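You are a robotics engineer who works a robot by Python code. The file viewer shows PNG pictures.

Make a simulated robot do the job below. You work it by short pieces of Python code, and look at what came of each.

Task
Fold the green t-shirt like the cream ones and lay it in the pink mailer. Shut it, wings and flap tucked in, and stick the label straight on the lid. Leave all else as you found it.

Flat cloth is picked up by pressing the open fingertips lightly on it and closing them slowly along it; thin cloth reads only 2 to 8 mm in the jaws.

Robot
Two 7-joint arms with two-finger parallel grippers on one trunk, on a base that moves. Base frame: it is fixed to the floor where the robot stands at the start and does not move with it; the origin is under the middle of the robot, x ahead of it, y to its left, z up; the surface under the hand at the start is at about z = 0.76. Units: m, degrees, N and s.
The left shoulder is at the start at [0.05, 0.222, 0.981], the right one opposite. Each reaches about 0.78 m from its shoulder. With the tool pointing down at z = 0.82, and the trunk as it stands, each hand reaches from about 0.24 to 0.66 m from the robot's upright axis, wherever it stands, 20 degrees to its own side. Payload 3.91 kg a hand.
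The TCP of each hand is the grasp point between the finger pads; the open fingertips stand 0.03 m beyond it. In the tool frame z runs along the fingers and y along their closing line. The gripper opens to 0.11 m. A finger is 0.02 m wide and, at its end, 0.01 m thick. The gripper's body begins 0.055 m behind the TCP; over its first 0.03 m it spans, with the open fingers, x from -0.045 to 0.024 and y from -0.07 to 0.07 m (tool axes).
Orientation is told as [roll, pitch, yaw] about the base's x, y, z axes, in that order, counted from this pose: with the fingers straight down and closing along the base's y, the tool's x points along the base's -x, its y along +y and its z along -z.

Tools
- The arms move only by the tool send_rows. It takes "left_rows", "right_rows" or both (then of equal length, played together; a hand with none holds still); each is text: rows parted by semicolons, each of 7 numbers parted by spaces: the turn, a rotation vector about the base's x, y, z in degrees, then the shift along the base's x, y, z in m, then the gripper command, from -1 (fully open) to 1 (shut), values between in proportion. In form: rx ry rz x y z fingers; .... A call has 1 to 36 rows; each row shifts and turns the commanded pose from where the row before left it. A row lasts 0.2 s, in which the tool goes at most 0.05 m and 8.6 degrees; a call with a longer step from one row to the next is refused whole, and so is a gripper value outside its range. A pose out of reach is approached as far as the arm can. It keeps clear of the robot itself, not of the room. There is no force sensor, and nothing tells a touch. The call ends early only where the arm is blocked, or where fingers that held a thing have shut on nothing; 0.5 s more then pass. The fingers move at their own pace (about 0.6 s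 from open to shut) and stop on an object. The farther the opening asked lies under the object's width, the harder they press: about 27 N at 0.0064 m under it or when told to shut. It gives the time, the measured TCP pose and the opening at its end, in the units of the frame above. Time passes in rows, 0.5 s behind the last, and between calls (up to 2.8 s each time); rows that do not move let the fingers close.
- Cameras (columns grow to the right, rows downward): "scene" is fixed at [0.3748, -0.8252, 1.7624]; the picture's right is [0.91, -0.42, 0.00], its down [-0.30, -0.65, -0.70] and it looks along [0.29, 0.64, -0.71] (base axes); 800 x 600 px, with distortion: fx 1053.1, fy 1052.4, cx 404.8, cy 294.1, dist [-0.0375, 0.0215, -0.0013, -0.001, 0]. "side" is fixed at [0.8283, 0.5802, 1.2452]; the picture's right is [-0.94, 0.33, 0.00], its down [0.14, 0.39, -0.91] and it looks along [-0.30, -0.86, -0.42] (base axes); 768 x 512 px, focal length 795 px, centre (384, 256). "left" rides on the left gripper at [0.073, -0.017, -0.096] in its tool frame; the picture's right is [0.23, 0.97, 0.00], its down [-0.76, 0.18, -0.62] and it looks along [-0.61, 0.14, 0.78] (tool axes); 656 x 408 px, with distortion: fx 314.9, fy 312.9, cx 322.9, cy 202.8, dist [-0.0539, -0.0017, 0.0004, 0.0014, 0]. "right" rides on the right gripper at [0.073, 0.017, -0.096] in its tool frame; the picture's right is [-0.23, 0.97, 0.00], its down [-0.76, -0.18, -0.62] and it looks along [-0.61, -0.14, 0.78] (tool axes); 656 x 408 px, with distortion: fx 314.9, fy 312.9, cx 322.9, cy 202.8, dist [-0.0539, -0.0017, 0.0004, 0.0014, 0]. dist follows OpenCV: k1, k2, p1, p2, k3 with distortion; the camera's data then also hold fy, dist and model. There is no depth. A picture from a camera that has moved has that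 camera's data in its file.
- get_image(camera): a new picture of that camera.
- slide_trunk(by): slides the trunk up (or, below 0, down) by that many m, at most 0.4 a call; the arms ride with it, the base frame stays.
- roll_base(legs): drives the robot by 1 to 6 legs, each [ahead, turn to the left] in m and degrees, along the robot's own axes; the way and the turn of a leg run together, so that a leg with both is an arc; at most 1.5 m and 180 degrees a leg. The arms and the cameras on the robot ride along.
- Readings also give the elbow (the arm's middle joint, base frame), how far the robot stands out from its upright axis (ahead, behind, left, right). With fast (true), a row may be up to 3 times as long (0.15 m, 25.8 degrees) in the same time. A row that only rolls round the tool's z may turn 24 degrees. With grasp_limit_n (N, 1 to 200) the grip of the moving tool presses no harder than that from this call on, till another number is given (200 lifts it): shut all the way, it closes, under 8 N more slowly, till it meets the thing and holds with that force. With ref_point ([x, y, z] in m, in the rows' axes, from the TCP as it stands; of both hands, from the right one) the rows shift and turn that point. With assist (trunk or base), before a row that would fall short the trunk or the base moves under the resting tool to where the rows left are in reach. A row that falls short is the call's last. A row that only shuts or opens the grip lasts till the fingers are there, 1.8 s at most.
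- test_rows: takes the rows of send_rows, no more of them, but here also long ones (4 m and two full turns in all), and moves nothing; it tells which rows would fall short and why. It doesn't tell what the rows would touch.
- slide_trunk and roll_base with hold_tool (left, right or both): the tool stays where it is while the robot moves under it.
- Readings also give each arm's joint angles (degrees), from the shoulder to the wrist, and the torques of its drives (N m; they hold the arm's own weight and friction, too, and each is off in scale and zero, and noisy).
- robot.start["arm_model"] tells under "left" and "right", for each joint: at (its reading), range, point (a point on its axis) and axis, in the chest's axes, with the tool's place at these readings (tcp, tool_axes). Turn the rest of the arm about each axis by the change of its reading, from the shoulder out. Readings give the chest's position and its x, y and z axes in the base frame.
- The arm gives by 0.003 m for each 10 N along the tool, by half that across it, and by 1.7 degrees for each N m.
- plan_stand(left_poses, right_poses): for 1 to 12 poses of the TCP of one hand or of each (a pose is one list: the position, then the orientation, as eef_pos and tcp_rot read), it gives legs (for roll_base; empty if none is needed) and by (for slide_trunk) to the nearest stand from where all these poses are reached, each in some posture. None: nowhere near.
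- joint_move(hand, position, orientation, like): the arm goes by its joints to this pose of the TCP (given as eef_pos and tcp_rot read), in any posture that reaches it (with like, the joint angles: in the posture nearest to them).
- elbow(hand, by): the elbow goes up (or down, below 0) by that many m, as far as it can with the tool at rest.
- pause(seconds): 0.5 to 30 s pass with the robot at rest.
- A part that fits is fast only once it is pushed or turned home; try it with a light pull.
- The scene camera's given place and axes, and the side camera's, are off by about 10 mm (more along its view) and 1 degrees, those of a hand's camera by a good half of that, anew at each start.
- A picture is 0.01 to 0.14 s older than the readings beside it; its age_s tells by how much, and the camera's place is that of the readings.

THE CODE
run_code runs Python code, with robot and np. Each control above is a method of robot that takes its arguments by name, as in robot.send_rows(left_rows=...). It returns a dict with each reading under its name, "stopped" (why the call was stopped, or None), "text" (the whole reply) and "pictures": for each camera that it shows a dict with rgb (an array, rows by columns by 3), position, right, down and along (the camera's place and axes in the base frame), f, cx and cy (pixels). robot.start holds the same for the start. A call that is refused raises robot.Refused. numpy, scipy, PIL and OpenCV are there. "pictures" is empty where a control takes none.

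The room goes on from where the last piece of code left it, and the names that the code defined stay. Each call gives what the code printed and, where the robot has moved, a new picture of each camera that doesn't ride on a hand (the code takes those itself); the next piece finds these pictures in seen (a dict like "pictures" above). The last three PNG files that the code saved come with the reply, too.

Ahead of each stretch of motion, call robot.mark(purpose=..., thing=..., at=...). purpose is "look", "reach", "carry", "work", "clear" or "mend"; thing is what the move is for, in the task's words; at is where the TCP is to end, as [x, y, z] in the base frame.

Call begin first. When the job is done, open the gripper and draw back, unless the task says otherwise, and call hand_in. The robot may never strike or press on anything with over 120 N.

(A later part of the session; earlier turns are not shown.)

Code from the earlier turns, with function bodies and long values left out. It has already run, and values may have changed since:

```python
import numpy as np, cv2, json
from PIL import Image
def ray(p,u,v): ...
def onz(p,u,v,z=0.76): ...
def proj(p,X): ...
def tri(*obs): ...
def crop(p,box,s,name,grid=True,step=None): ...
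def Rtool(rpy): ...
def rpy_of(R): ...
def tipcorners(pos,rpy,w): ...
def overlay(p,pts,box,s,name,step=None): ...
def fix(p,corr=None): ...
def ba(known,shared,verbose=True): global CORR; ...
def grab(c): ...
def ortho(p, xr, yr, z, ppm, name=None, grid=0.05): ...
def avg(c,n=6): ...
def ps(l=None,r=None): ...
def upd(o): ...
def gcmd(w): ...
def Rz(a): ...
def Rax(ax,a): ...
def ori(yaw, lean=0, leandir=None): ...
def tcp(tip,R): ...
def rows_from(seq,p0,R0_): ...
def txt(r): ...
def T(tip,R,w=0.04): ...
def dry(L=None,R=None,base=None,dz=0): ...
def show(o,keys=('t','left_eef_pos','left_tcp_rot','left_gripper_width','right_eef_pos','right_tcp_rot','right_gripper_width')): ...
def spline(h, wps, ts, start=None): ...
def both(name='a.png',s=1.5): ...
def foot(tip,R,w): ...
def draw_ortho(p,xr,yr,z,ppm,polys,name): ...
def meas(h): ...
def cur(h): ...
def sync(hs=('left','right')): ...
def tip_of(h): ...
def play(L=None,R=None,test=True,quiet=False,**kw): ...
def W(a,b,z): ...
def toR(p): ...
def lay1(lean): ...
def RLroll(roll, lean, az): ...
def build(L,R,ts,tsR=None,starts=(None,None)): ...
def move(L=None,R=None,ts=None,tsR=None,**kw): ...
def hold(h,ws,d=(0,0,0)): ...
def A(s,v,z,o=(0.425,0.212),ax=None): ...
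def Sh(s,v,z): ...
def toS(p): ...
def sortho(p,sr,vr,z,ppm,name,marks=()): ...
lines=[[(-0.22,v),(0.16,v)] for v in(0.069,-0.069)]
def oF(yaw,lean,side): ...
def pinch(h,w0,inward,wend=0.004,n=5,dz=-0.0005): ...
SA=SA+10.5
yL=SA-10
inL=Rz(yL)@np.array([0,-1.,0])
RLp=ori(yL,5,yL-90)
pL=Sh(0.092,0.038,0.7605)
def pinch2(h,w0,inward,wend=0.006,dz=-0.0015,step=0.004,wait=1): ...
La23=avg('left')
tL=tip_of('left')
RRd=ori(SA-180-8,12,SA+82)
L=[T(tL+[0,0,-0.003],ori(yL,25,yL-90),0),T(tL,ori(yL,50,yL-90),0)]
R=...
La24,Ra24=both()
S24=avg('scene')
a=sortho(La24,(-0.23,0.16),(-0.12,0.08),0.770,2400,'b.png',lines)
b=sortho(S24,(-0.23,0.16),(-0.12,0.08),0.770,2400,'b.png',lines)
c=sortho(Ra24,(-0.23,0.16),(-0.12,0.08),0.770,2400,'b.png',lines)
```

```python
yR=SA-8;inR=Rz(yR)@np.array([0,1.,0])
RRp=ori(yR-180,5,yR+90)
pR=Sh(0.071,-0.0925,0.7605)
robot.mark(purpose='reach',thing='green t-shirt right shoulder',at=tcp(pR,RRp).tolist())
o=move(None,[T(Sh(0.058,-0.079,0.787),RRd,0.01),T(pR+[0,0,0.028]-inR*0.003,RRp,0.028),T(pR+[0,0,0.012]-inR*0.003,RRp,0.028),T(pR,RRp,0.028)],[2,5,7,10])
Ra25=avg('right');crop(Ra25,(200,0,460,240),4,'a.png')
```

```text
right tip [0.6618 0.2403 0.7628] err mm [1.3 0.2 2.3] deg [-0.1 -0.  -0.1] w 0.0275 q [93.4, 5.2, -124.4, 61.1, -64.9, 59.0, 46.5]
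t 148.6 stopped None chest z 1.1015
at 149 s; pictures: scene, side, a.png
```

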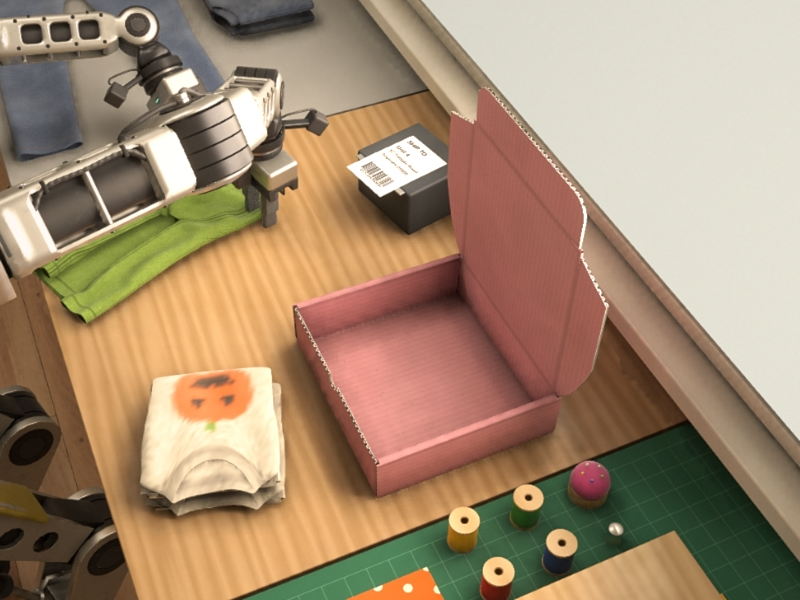

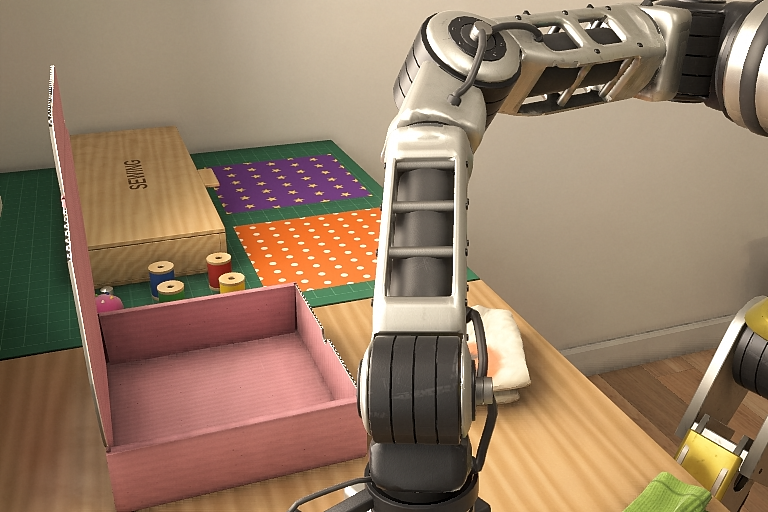

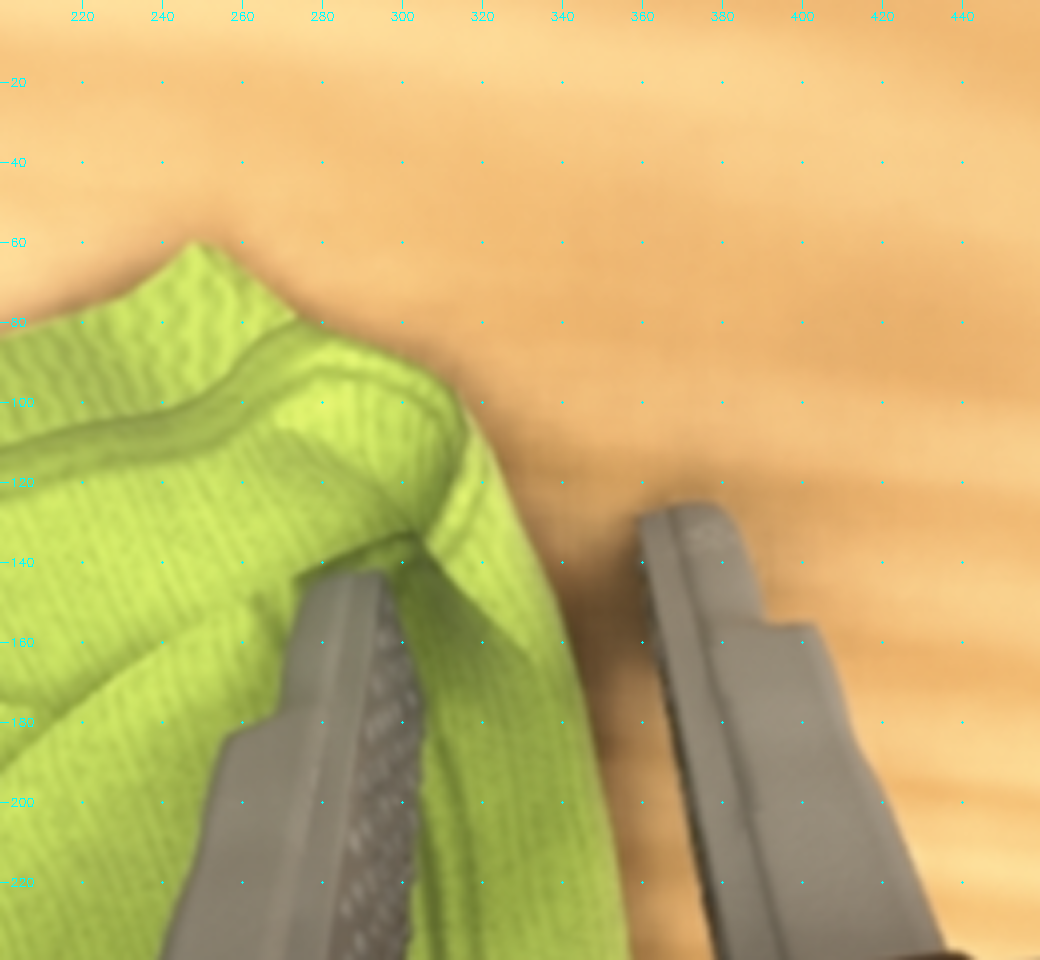

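```python
o=play(None,pinch2('right',0.028,inR),test=False)
Ra25=avg('right');crop(Ra25,(130,0,460,260),3.5,'a.png')
print(toS(tip_of('left')),toS(tip_of('right')))
S25=avg('scene');sortho(S25,(-0.23,0.16),(-0.12,0.10),0.768,2600,'b.png',lines);
```

```text
right tip [0.6587 0.2509 0.7633] err mm [1.4 0.4 4.3] deg [-0.3 -0.2 -0.3] w 0.0041 q [93.1, 3.3, -124.1, 59.5, -64.8, 59.6, 47.3]
t 154.6 stopped None chest z 1.1015
[0.0918 0.0275 0.7737] [ 0.074  -0.082   0.7633]
at 155 s; pictures: scene, side, a.png, b.png
```

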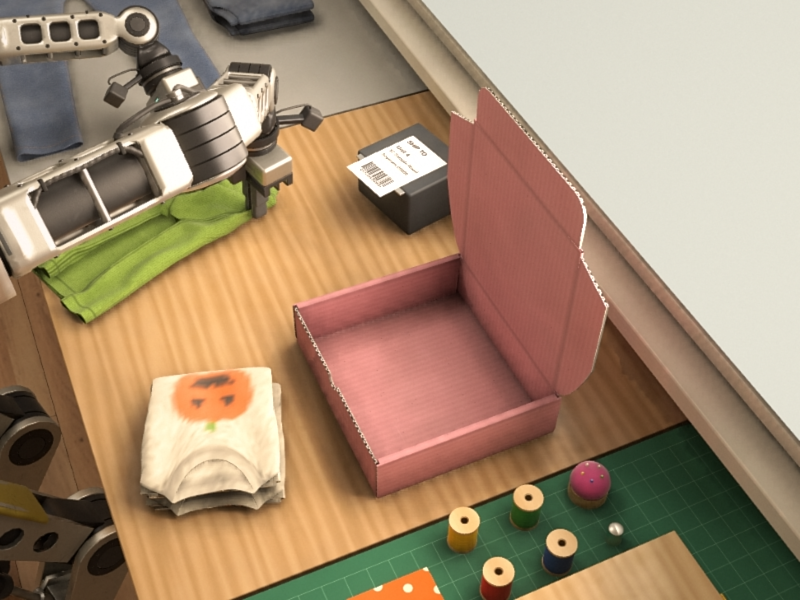

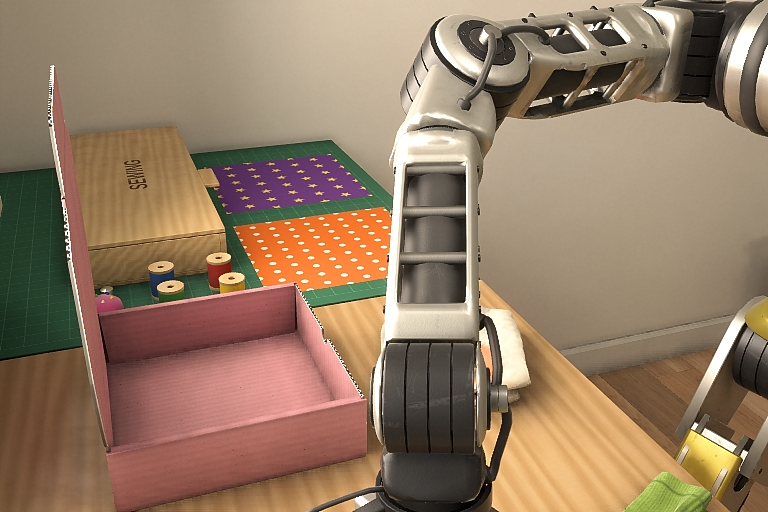

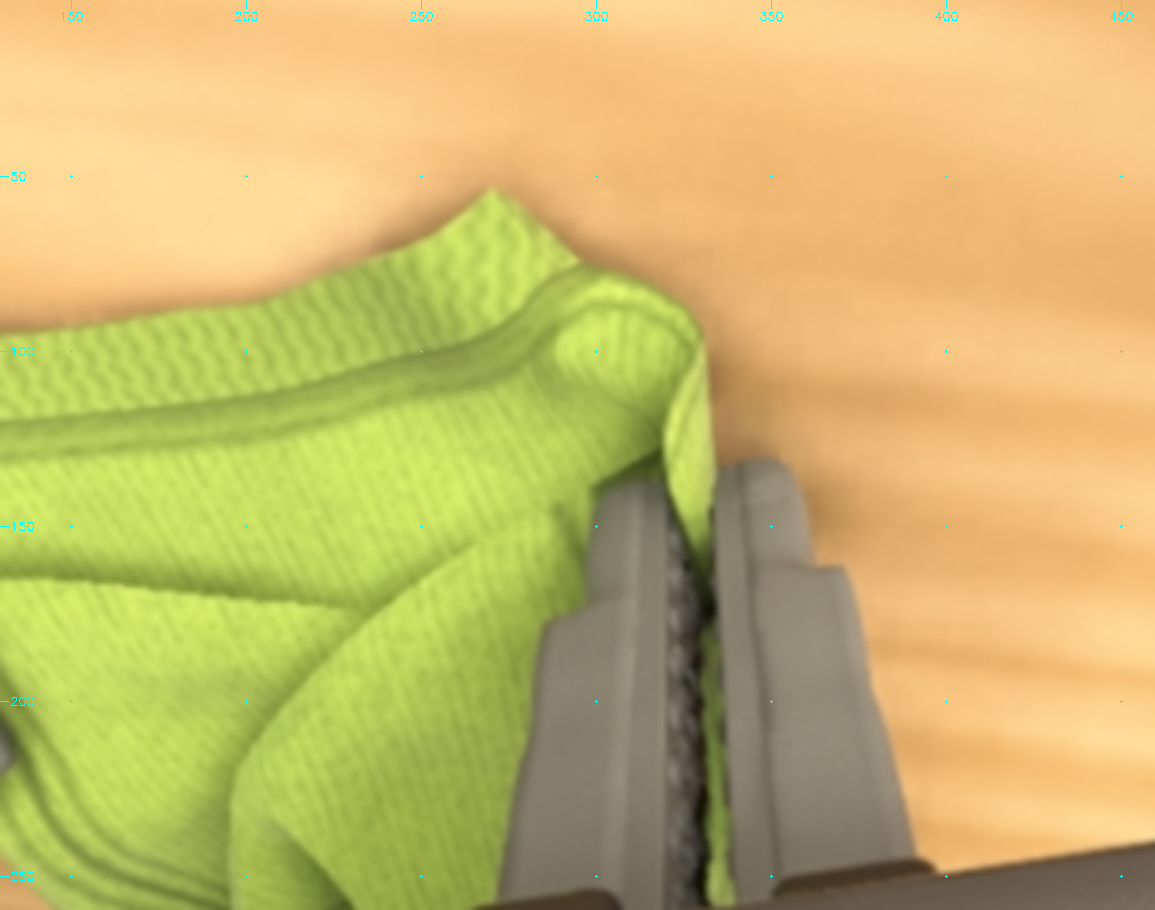

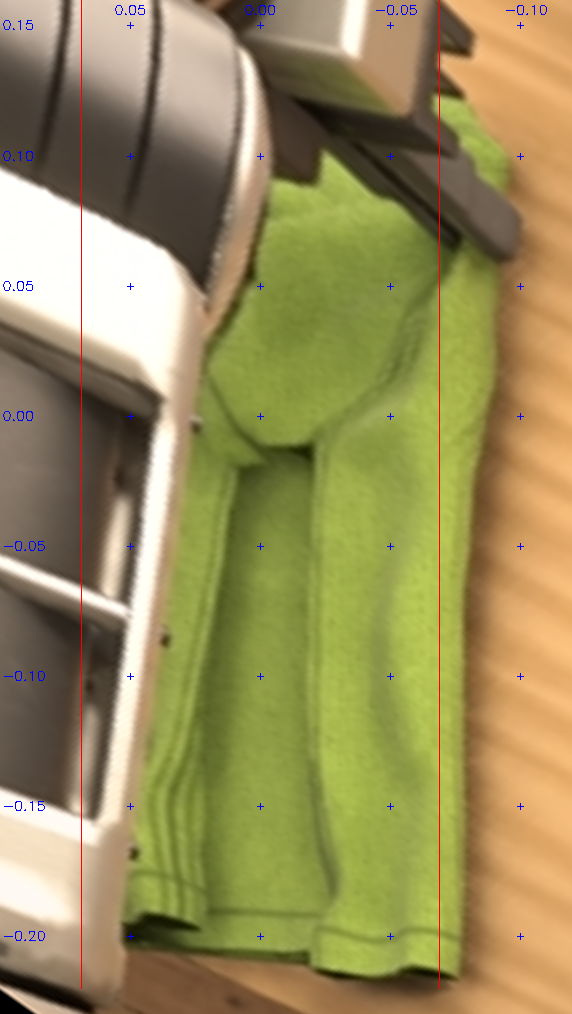

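```python
sL0,sR0=0.092,0.074
keys=[(0.003,0.778,3,42,0.0),(0.05,0.808,35,56,0.1),(0.25,0.84,90,64,0.35),(0.56,0.845,140,60,0.7),(0.86,0.815,170,51,0.95),(1.0,0.787,180,45,1.0)]
L=[];R=[]
for f,z,roll,lean,g in keys:
    az=SA-10+6.5*g
    L.append(T(Sh(sL0+(-0.168-sL0)*f,0.0275+(0.045-0.0275)*g,z),RLroll(roll,max(lean,50) if f<0.1 else lean,az-90),0))
    R.append(T(Sh(sR0+(-0.175-sR0)*f,-0.082+(-0.066+0.082)*g,z),RLroll(-roll,lean,az+90),0))
ts=[6,11,18,25,30,34]
a,b=build(L,R,ts);print(len(a));dry(L,R)
```

```text
34
every row is in reach
at 155 s; pictures: scene, side
```

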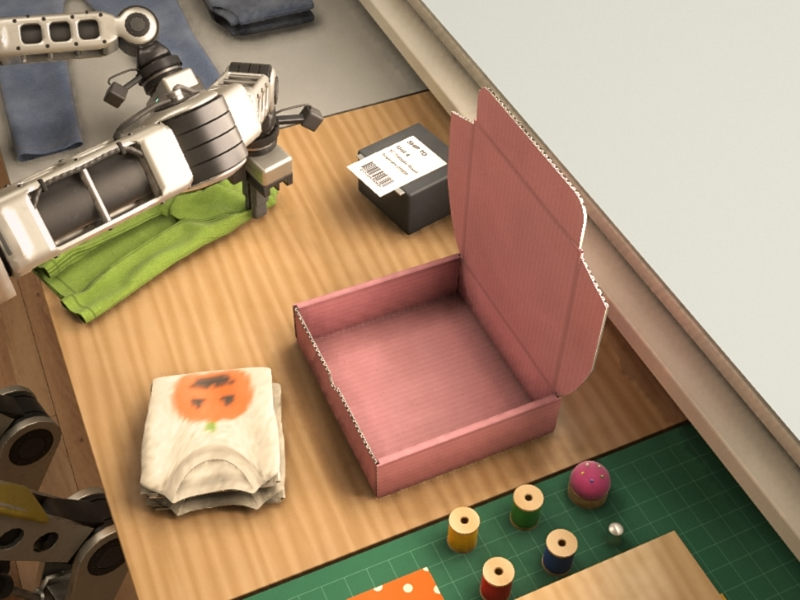

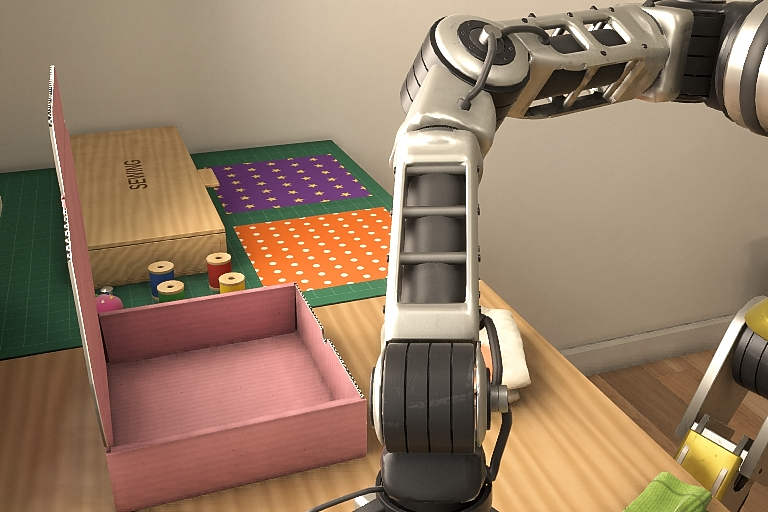

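```python
def boxpts(x,y,z,n=4):
    g=np.stack(np.meshgrid(np.linspace(*x,n),np.linspace(*y,2*n),np.linspace(*z,n),indexing='ij'),-1).reshape(-1,3);return g
def handpts(h,w=0.03,fingers=False):
    sg=-1 if h=='left' else 1
    p=[boxpts((-0.024,0.024),(-0.07,0.07),(-0.105,-0.055)),boxpts((-0.046,-0.024),(-0.022,0.022),(-0.11,-0.062)),
       boxpts((0.055,0.097),(sg*0.017-0.022,sg*0.017+0.022),(-0.122,-0.078))]
    a=np.linspace(0,2*np.pi,16,endpoint=False)
    p+=[np.stack([r*np.cos(a),r*np.sin(a),np.full(16,z)],1) for r,z in((0.042,-0.11),(0.042,-0.14),(0.05,-0.19),(0.035,-0.225))]
    if fingers:
        for s in(1,-1): p+=[boxpts((-0.01,0.01),(s*w/2,s*(w/2+0.01)),(0.01,0.03),3),boxpts((-0.012,0.012),(s*w/2,s*(w/2+0.016)),(-0.055,0.01),4)]
    return np.vstack(p)
def obb(c,half,yaw=0): return (np.array(c,float),np.array(half,float),Rz(yaw))
OBS={'table':obb((0.68,0.0,0.71),(0.325,1.5,0.0505)),'printer':obb((0.885,0.197,0.797),(0.066,0.059,0.038),13.5),'label':obb((0.848,0.188,0.835),(0.06,0.04,0.002),13.5),
     'box':obb((0.74,-0.117,0.792),(0.114,0.127,0.032)),'lid':obb((0.854,-0.117,0.96),(0.003,0.178,0.137)),'stack':obb((0.483,-0.102,0.778),(0.075,0.092,0.02),-17)}
def dist_obb(Pw,o):
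    q=np.abs((Pw-o[0])@o[2])-o[1];return (np.linalg.norm(np.maximum(q,0),axis=1)+np.minimum(q.max(1),0)).min()
def clear(h,seq,skip=(),fingers=False):
    r={}
    for k,o in OBS.items():
        if k in skip: continue
        d=[dist_obb(handpts(h,w,fingers)@Q.T+p,o) for p,Q,w in seq];r[k]=(round(float(min(d)),3),int(np.argmin(d)))
    print(h,r)
def mutual(a,b):
    from scipy.spatial import cKDTree
    n=max(len(a),len(b));a=list(a)+[a[-1]]*(n-len(a));b=list(b)+[b[-1]]*(n-len(b))
    d=[cKDTree(handpts('left',x[2],True)@x[1].T+x[0]).query(handpts('right',y[2],True)@y[1].T+y[0])[0].min() for x,y in zip(a,b)]
    print('hands apart',round(min(d),3),int(np.argmin(d)))
clear('left',a);clear('right',b);mutual(a,b)
```

```text
left {'table': (0.013, 0), 'printer': (0.221, 0), 'label': (0.221, 0), 'box': (0.358, 33), 'lid': (0.382, 0), 'stack': (0.286, 33)}
right {'table': (0.031, 7), 'printer': (0.04, 6), 'label': (0.009, 5), 'box': (0.068, 17), 'lid': (0.108, 10), 'stack': (0.032, 33)}
hands apart 0.076 0
at 155 s; pictures: none, as the robot has not moved
```

```python
keys=[(0.02,0.788,14,34,0.0),(0.07,0.813,42,54,0.1),(0.25,0.84,90,64,0.35),(0.56,0.845,140,60,0.7),(0.86,0.815,170,51,0.95),(1.0,0.787,180,45,1.0)]
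L=[];R=[]
for f,z,roll,lean,g in keys:
    az=SA-10+6.5*g
    L.append(T(Sh(sL0+(-0.168-sL0)*f,0.0275+(0.045-0.0275)*g,z),RLroll(roll,max(lean,52) if f<0.1 else lean,az-90),0))
    R.append(T(Sh(sR0+(-0.175-sR0)*f,-0.082+(-0.066+0.082)*g,z),RLroll(-roll,lean,az+90),0))
a,b=build(L,R,[5,10,17,24,29,33]);print(len(a));clear('left',a);clear('right',b)
assert min(dist_obb(handpts('right',w)@Q.T+p,OBS['label']) for p,Q,w in b)>0.02
robot.mark(purpose='work',thing='green t-shirt (fold in half)',at=L[-1][0].tolist())
o=play(a,b)
La26,Ra26=both();S26=avg('scene');sortho(S26,(-0.26,0.02),(-0.12,0.10),0.775,3600,'b.png',lines);
```

```text
33
left {'table': (0.014, 0), 'printer': (0.223, 0), 'label': (0.222, 0), 'box': (0.358, 32), 'lid': (0.382, 0), 'stack': (0.286, 32)}
right {'table': (0.037, 32), 'printer': (0.052, 0), 'label': (0.033, 2), 'box': (0.068, 16), 'lid': (0.114, 9), 'stack': (0.032, 32)}
left tip [0.3863 0.2636 0.7883] err mm [0.6 0.4 1.4] deg [0.1 0.1 0.2] w 0.0048 q [13.2, 58.4, -46.2, 135.6, 68.0, -52.6, -119.3]
right tip [0.4266 0.1604 0.7879] err mm [0.2 0.6 0.9] deg [ 0.1  0.1 -0.2] w 0.0037 q [49.8, 56.8, -81.6, 127.6, -97.5, 43.7, -126.7]
t 161.6 stopped None chest z 1.1021
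at 162 s; pictures: scene, side, a.png, b.png
```

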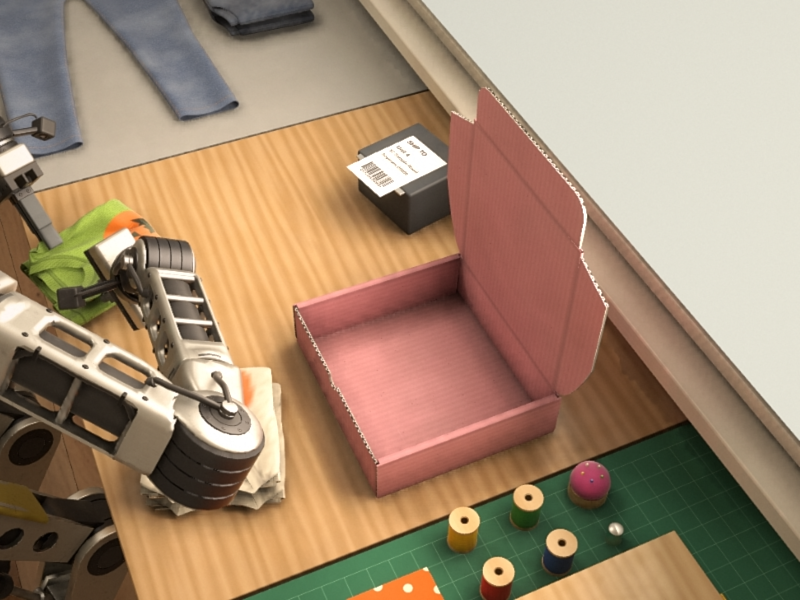

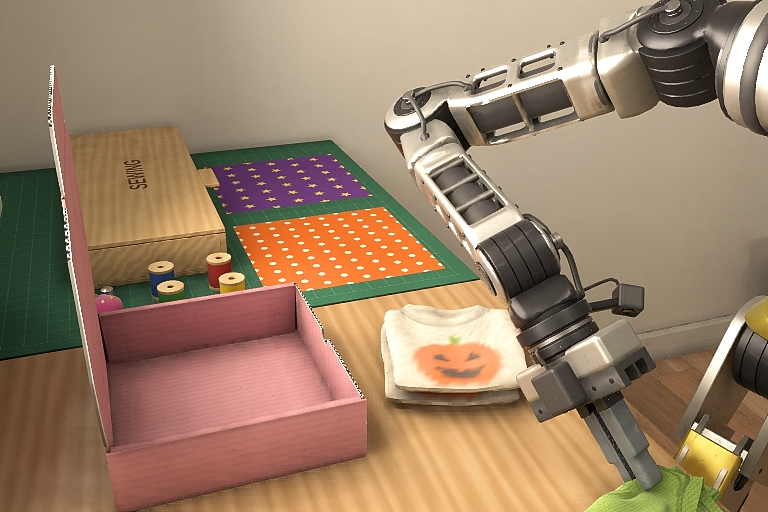

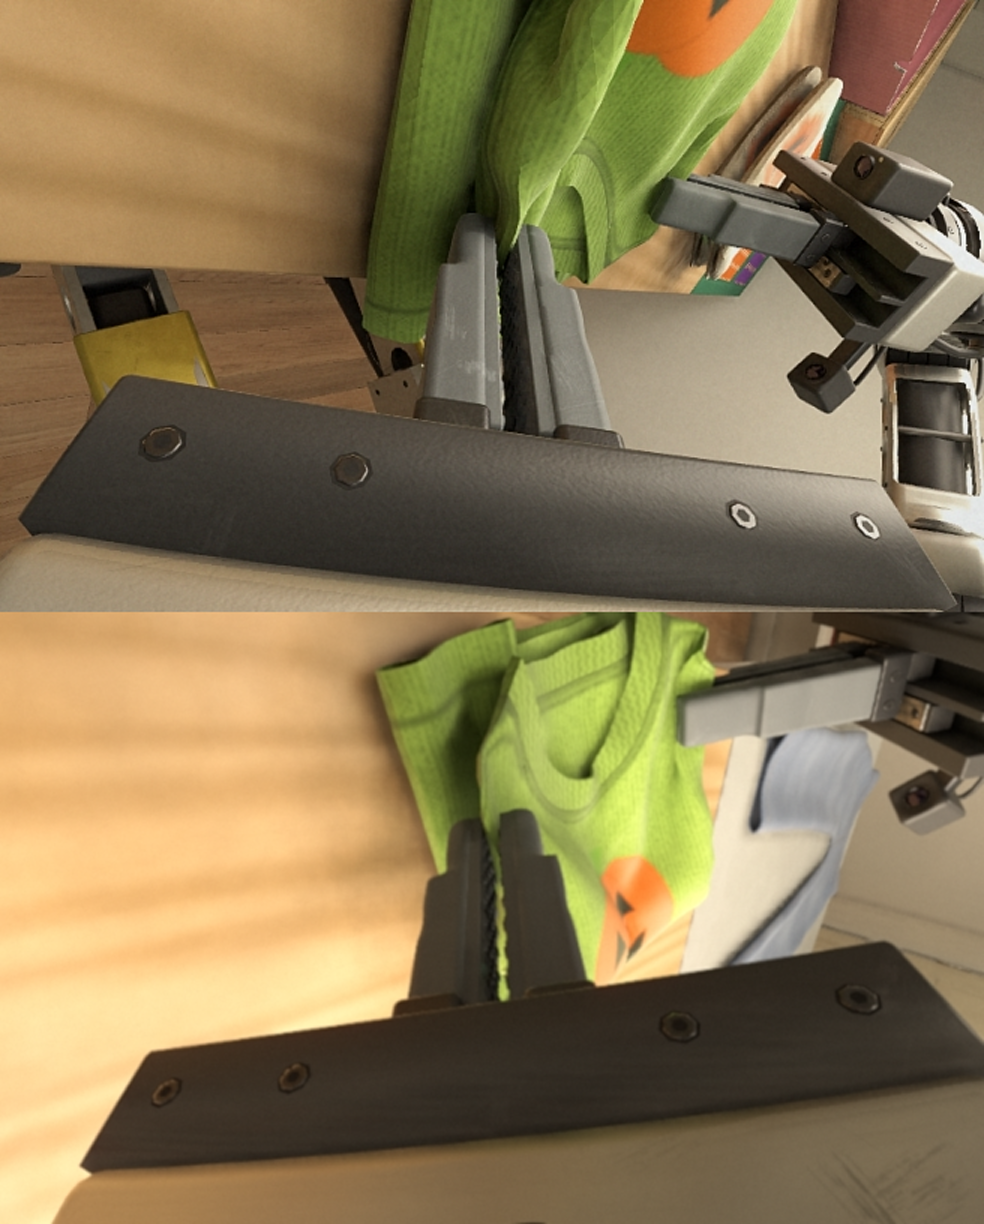

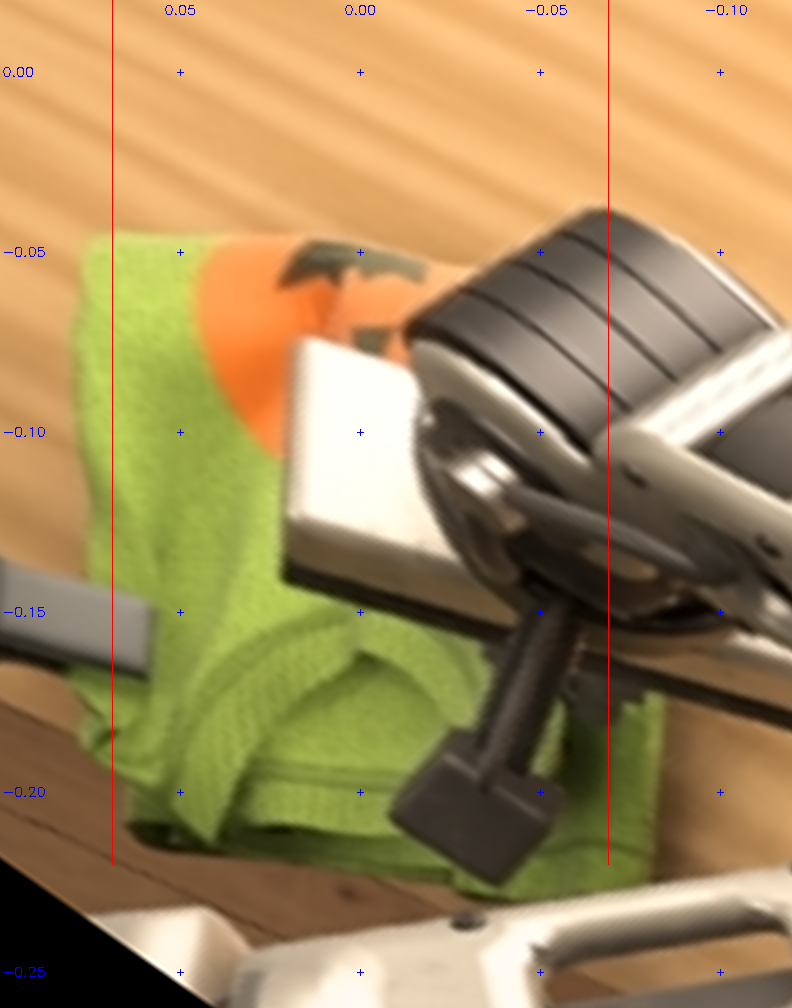

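```python
Ra26=avg('right');La26=avg('left');crop(Ra26,(230,0,500,240),4.5,'a.png');crop(S26,(10,190,170,335),7,'b.png',step=10);crop(La26,(220,0,560,250),3.5,'c.png')
```

```text
at 162 s; pictures: a.png, b.png, c.png
```

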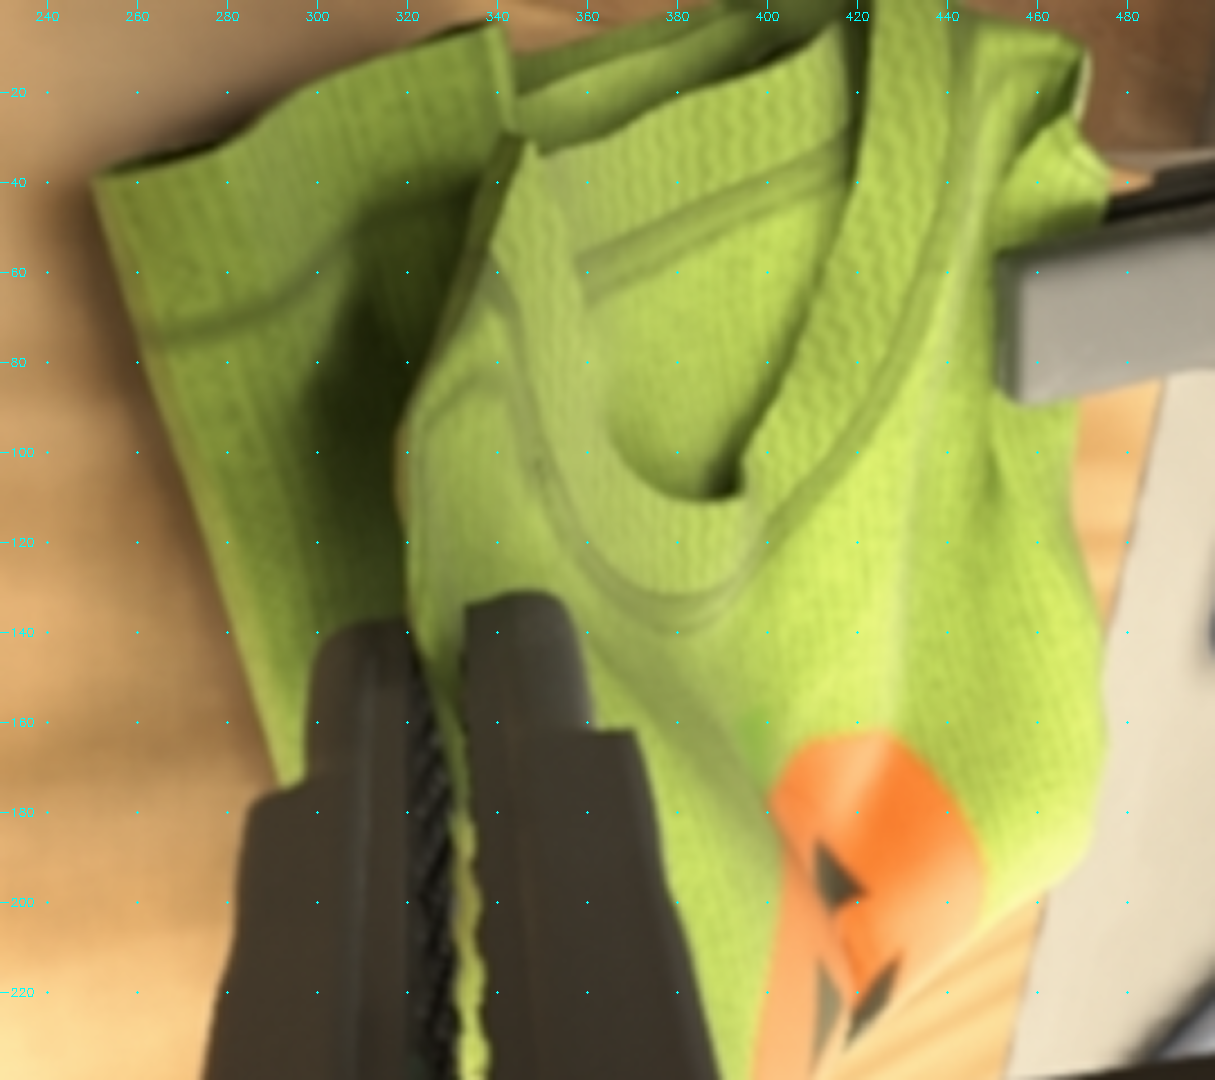

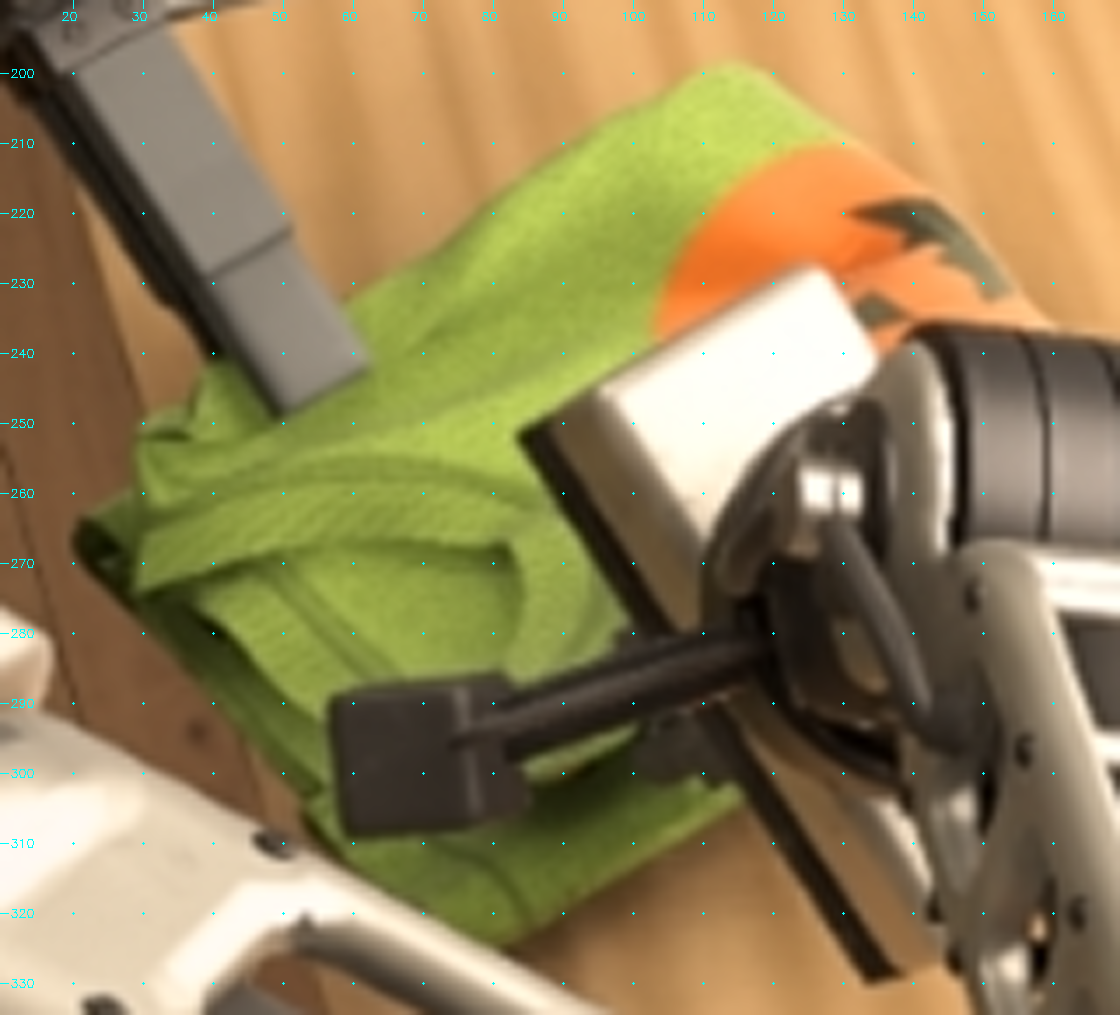

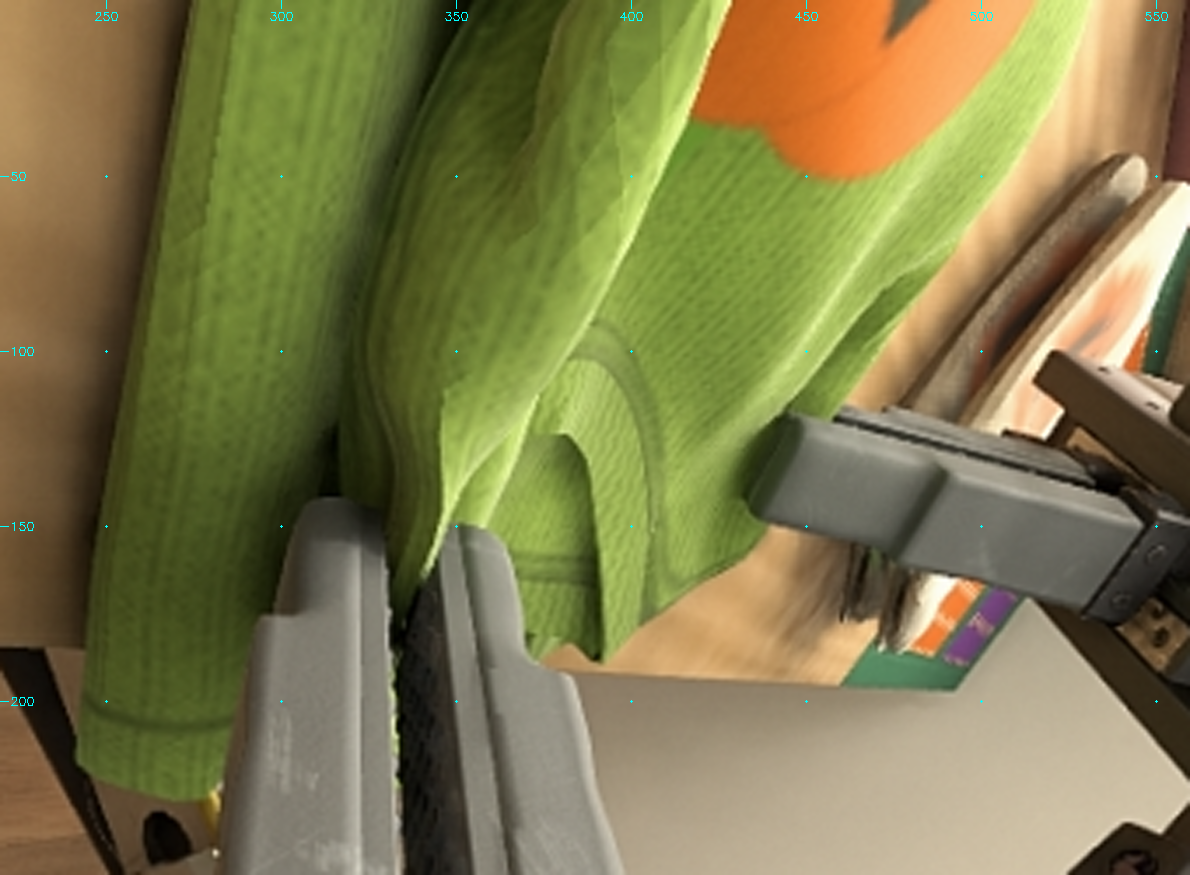

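```python
def tS(*o):
    X,e=tri(*o);return toS(X),e
print('neck R',tS((Ra26,347,30),(La26,391,189)))
print('neck front',tS((Ra26,395,110),(S26,82,267)))
print('hem R',toS(onz(Ra26,249,39,0.766)),'flapR',tS((Ra26,340,4),(S26,53,303)))
print('hem L',tS((La26,245,222),(S26,20,266)))
print('neck L',[toS(onz(S26,29,273.5,z)) for z in(0.78,0.79)])
print('pumpkin eye',tS((Ra26,416,195),(S26,134,234)))
print('fold L corner',tS((Ra26,472,188),(S26,114,198.5)))
print('left lower edge',[toS(onz(La26,u,v,0.765)) for u,v in((273,2),(256,100),(243,200))])
print('right lower edge',[toS(onz(Ra26,u,v,0.765)) for u,v in((263,85),(292,175))])
```

```text
neck R (array([-0.2185, -0.0362,  0.786 ]), [0.0002, 0.0002])
neck front (array([-0.163 , -0.0046,  0.78  ]), [0.0001, 0.0001])
hem R [-0.2281 -0.0706  0.766 ] flapR (array([-0.2263, -0.0268,  0.777 ]), [0.0008, 0.0008])
hem L (array([-0.2085,  0.0732,  0.7645]), [0.0003, 0.0003])
neck L [array([-0.2156,  0.0372,  0.78  ]), array([-0.2199,  0.0273,  0.79  ])]
pumpkin eye (array([-0.0718,  0.0125,  0.7685]), [0.0069, 0.0069])
fold L corner (array([-0.063 ,  0.0518,  0.8002]), [0.0029, 0.0029])
left lower edge [array([-0.1076,  0.0666,  0.765 ]), array([-0.1417,  0.0709,  0.765 ]), array([-0.192 ,  0.0753,  0.765 ])]
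right lower edge [array([-0.2091, -0.0719,  0.765 ]), array([-0.1618, -0.0759,  0.765 ])]
at 162 s; pictures: none, as the robot has not moved
```

```python
az=SA-3.5
QL,QR=RLroll(180,45,az-90),RLroll(-180,45,az+90)
L=[T(Sh(-0.176,0.055,0.784),QL,0),T(Sh(-0.176,0.057,0.784),QL,0.017),T(Sh(-0.176,0.087,0.787),QL,0.018),T(Sh(-0.16,0.11,0.82),RLroll(178,35,az-90),0.025),T(Sh(-0.08,0.11,0.89),RLroll(160,8,az-90),0.05)]
R=[T(Sh(-0.183,-0.066,0.784),QR,0),T(Sh(-0.183,-0.068,0.784),QR,0.017),T(Sh(-0.183,-0.094,0.787),QR,0.018),T(Sh(-0.17,-0.115,0.82),RLroll(-178,35,az+90),0.025),T(Sh(-0.15,-0.12,0.89),RLroll(-170,8,az+90),0.05)]
a,b=build(L,R,[3,6,9,12,18]);clear('left',a);clear('right',b)
robot.mark(purpose='clear',thing='green t-shirt',at=L[-1][0].tolist())
o=play(a,b)
La27,Ra27=both();S27=avg('scene')
a=sortho(La27,(-0.26,0.0),(-0.11,0.10),0.778,2300,'b.png',lines);b=sortho(S27,(-0.26,0.0),(-0.11,0.10),0.778,2300,'b.png',lines);c=sortho(Ra27,(-0.26,0.0),(-0.11,0.10),0.778,2300,'b.png',lines)
Image.fromarray(np.hstack([a,b,c])).save('b.png')
```

```text
left {'table': (0.034, 2), 'printer': (0.356, 17), 'label': (0.34, 17), 'box': (0.362, 0), 'lid': (0.447, 17), 'stack': (0.288, 0)}
right {'table': (0.034, 2), 'printer': (0.322, 11), 'label': (0.29, 11), 'box': (0.116, 9), 'lid': (0.304, 11), 'stack': (0.013, 8)}
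left tip [0.4383 0.3597 0.8915] err mm [0.6 0.2 1.5] deg [ 0.1  0.2 -0. ] w 0.0498 q [59.0, 45.5, -52.7, 126.8, 82.2, -105.9, -81.3]
right tip [0.4726 0.1218 0.8915] err mm [0.6 0.4 1.5] deg [-0.1 -0.1 -0.1] w 0.05 q [81.0, 41.6, -78.7, 129.5, -90.7, 90.5, -88.7]
t 170.7 stopped None chest z 1.1009
at 171 s; pictures: scene, side, a.png, b.png
```

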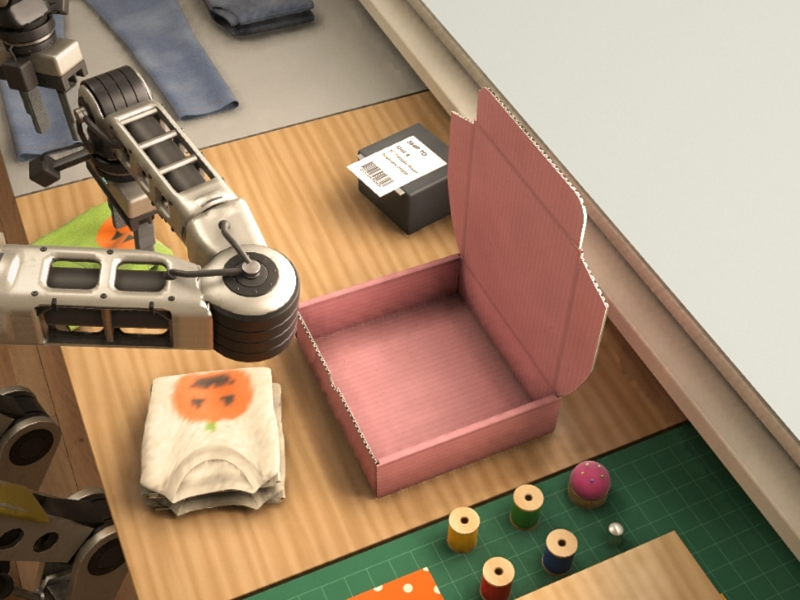

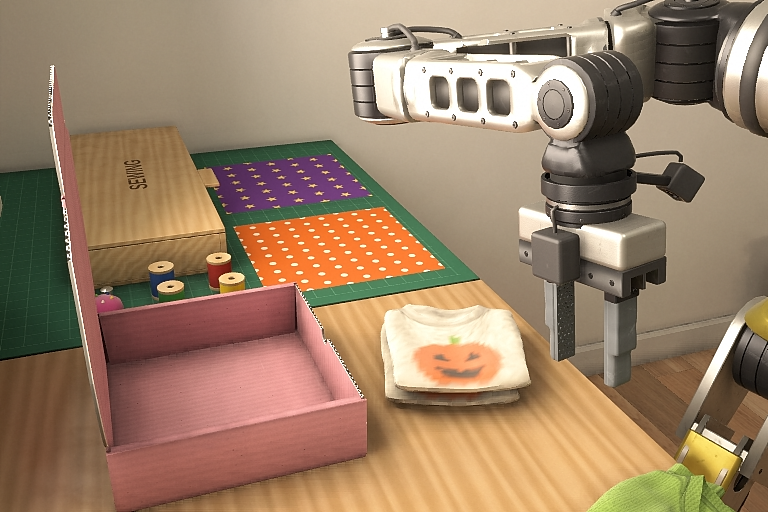

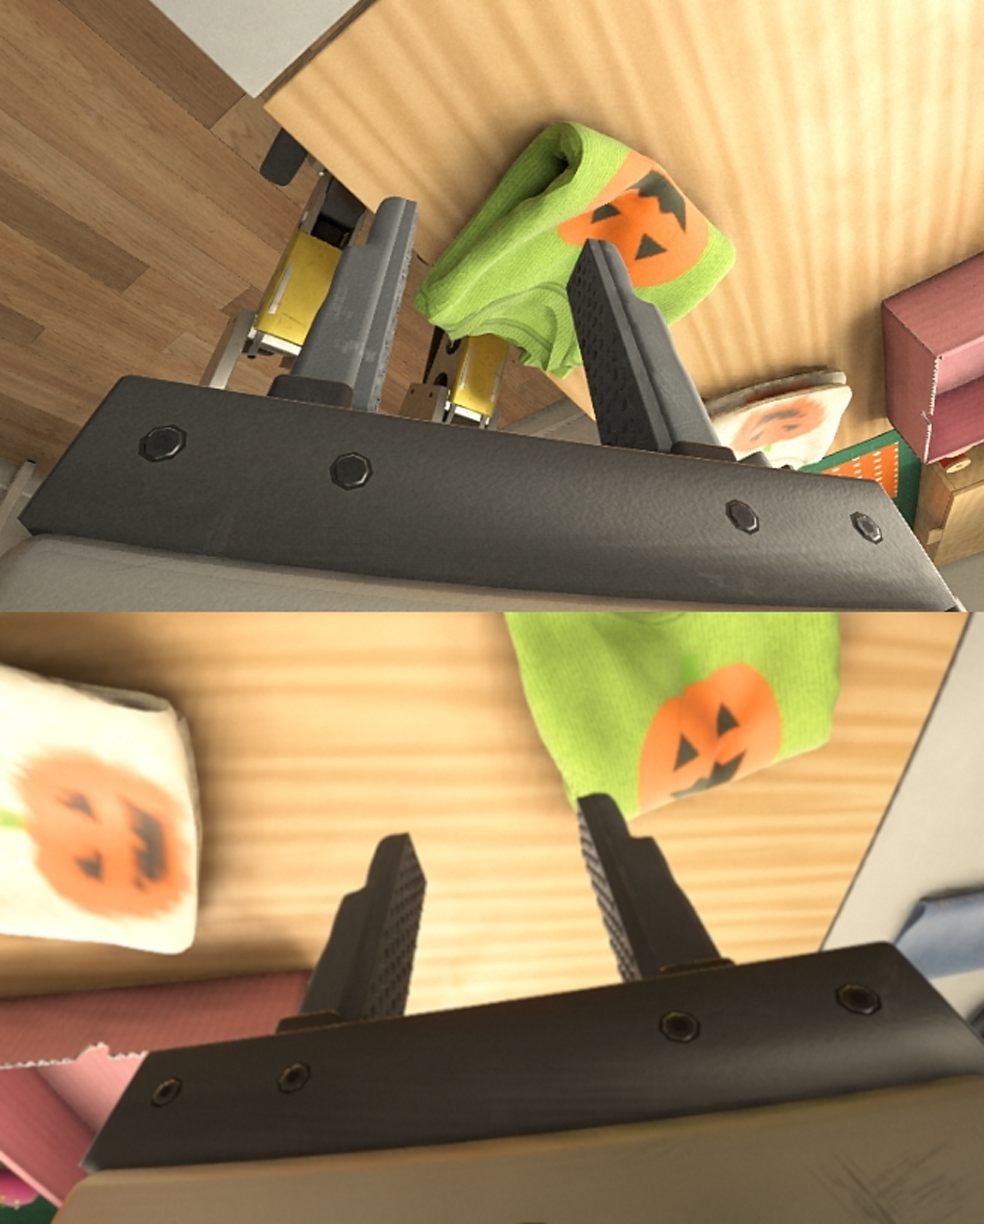

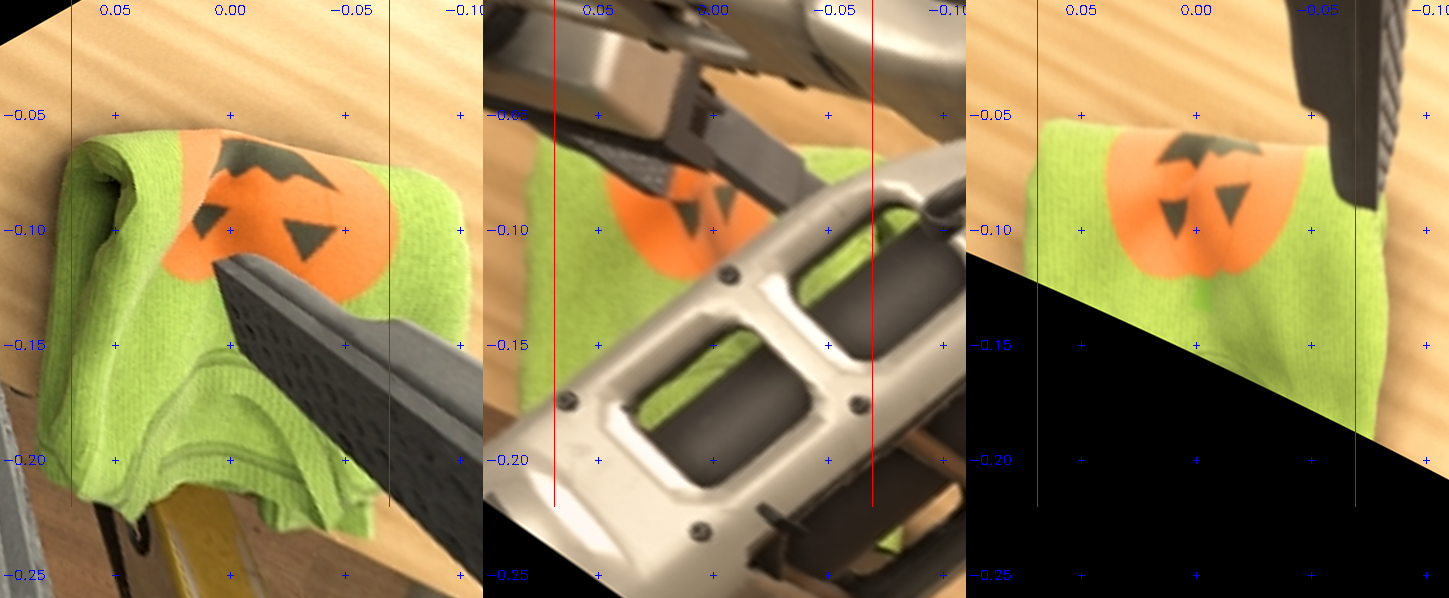

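```python
La27=avg('left');Ra27=avg('right');crop(La27,(265,70,500,260),5,'a.png');crop(Ra27,(330,0,570,150),5,'b.png')
print(toS(La27['position']),toS(Ra27['position']))
```

```text
[-0.0137  0.1672  1.0062] [-0.2171 -0.1087  1.0208]
at 171 s; pictures: a.png, b.png
```

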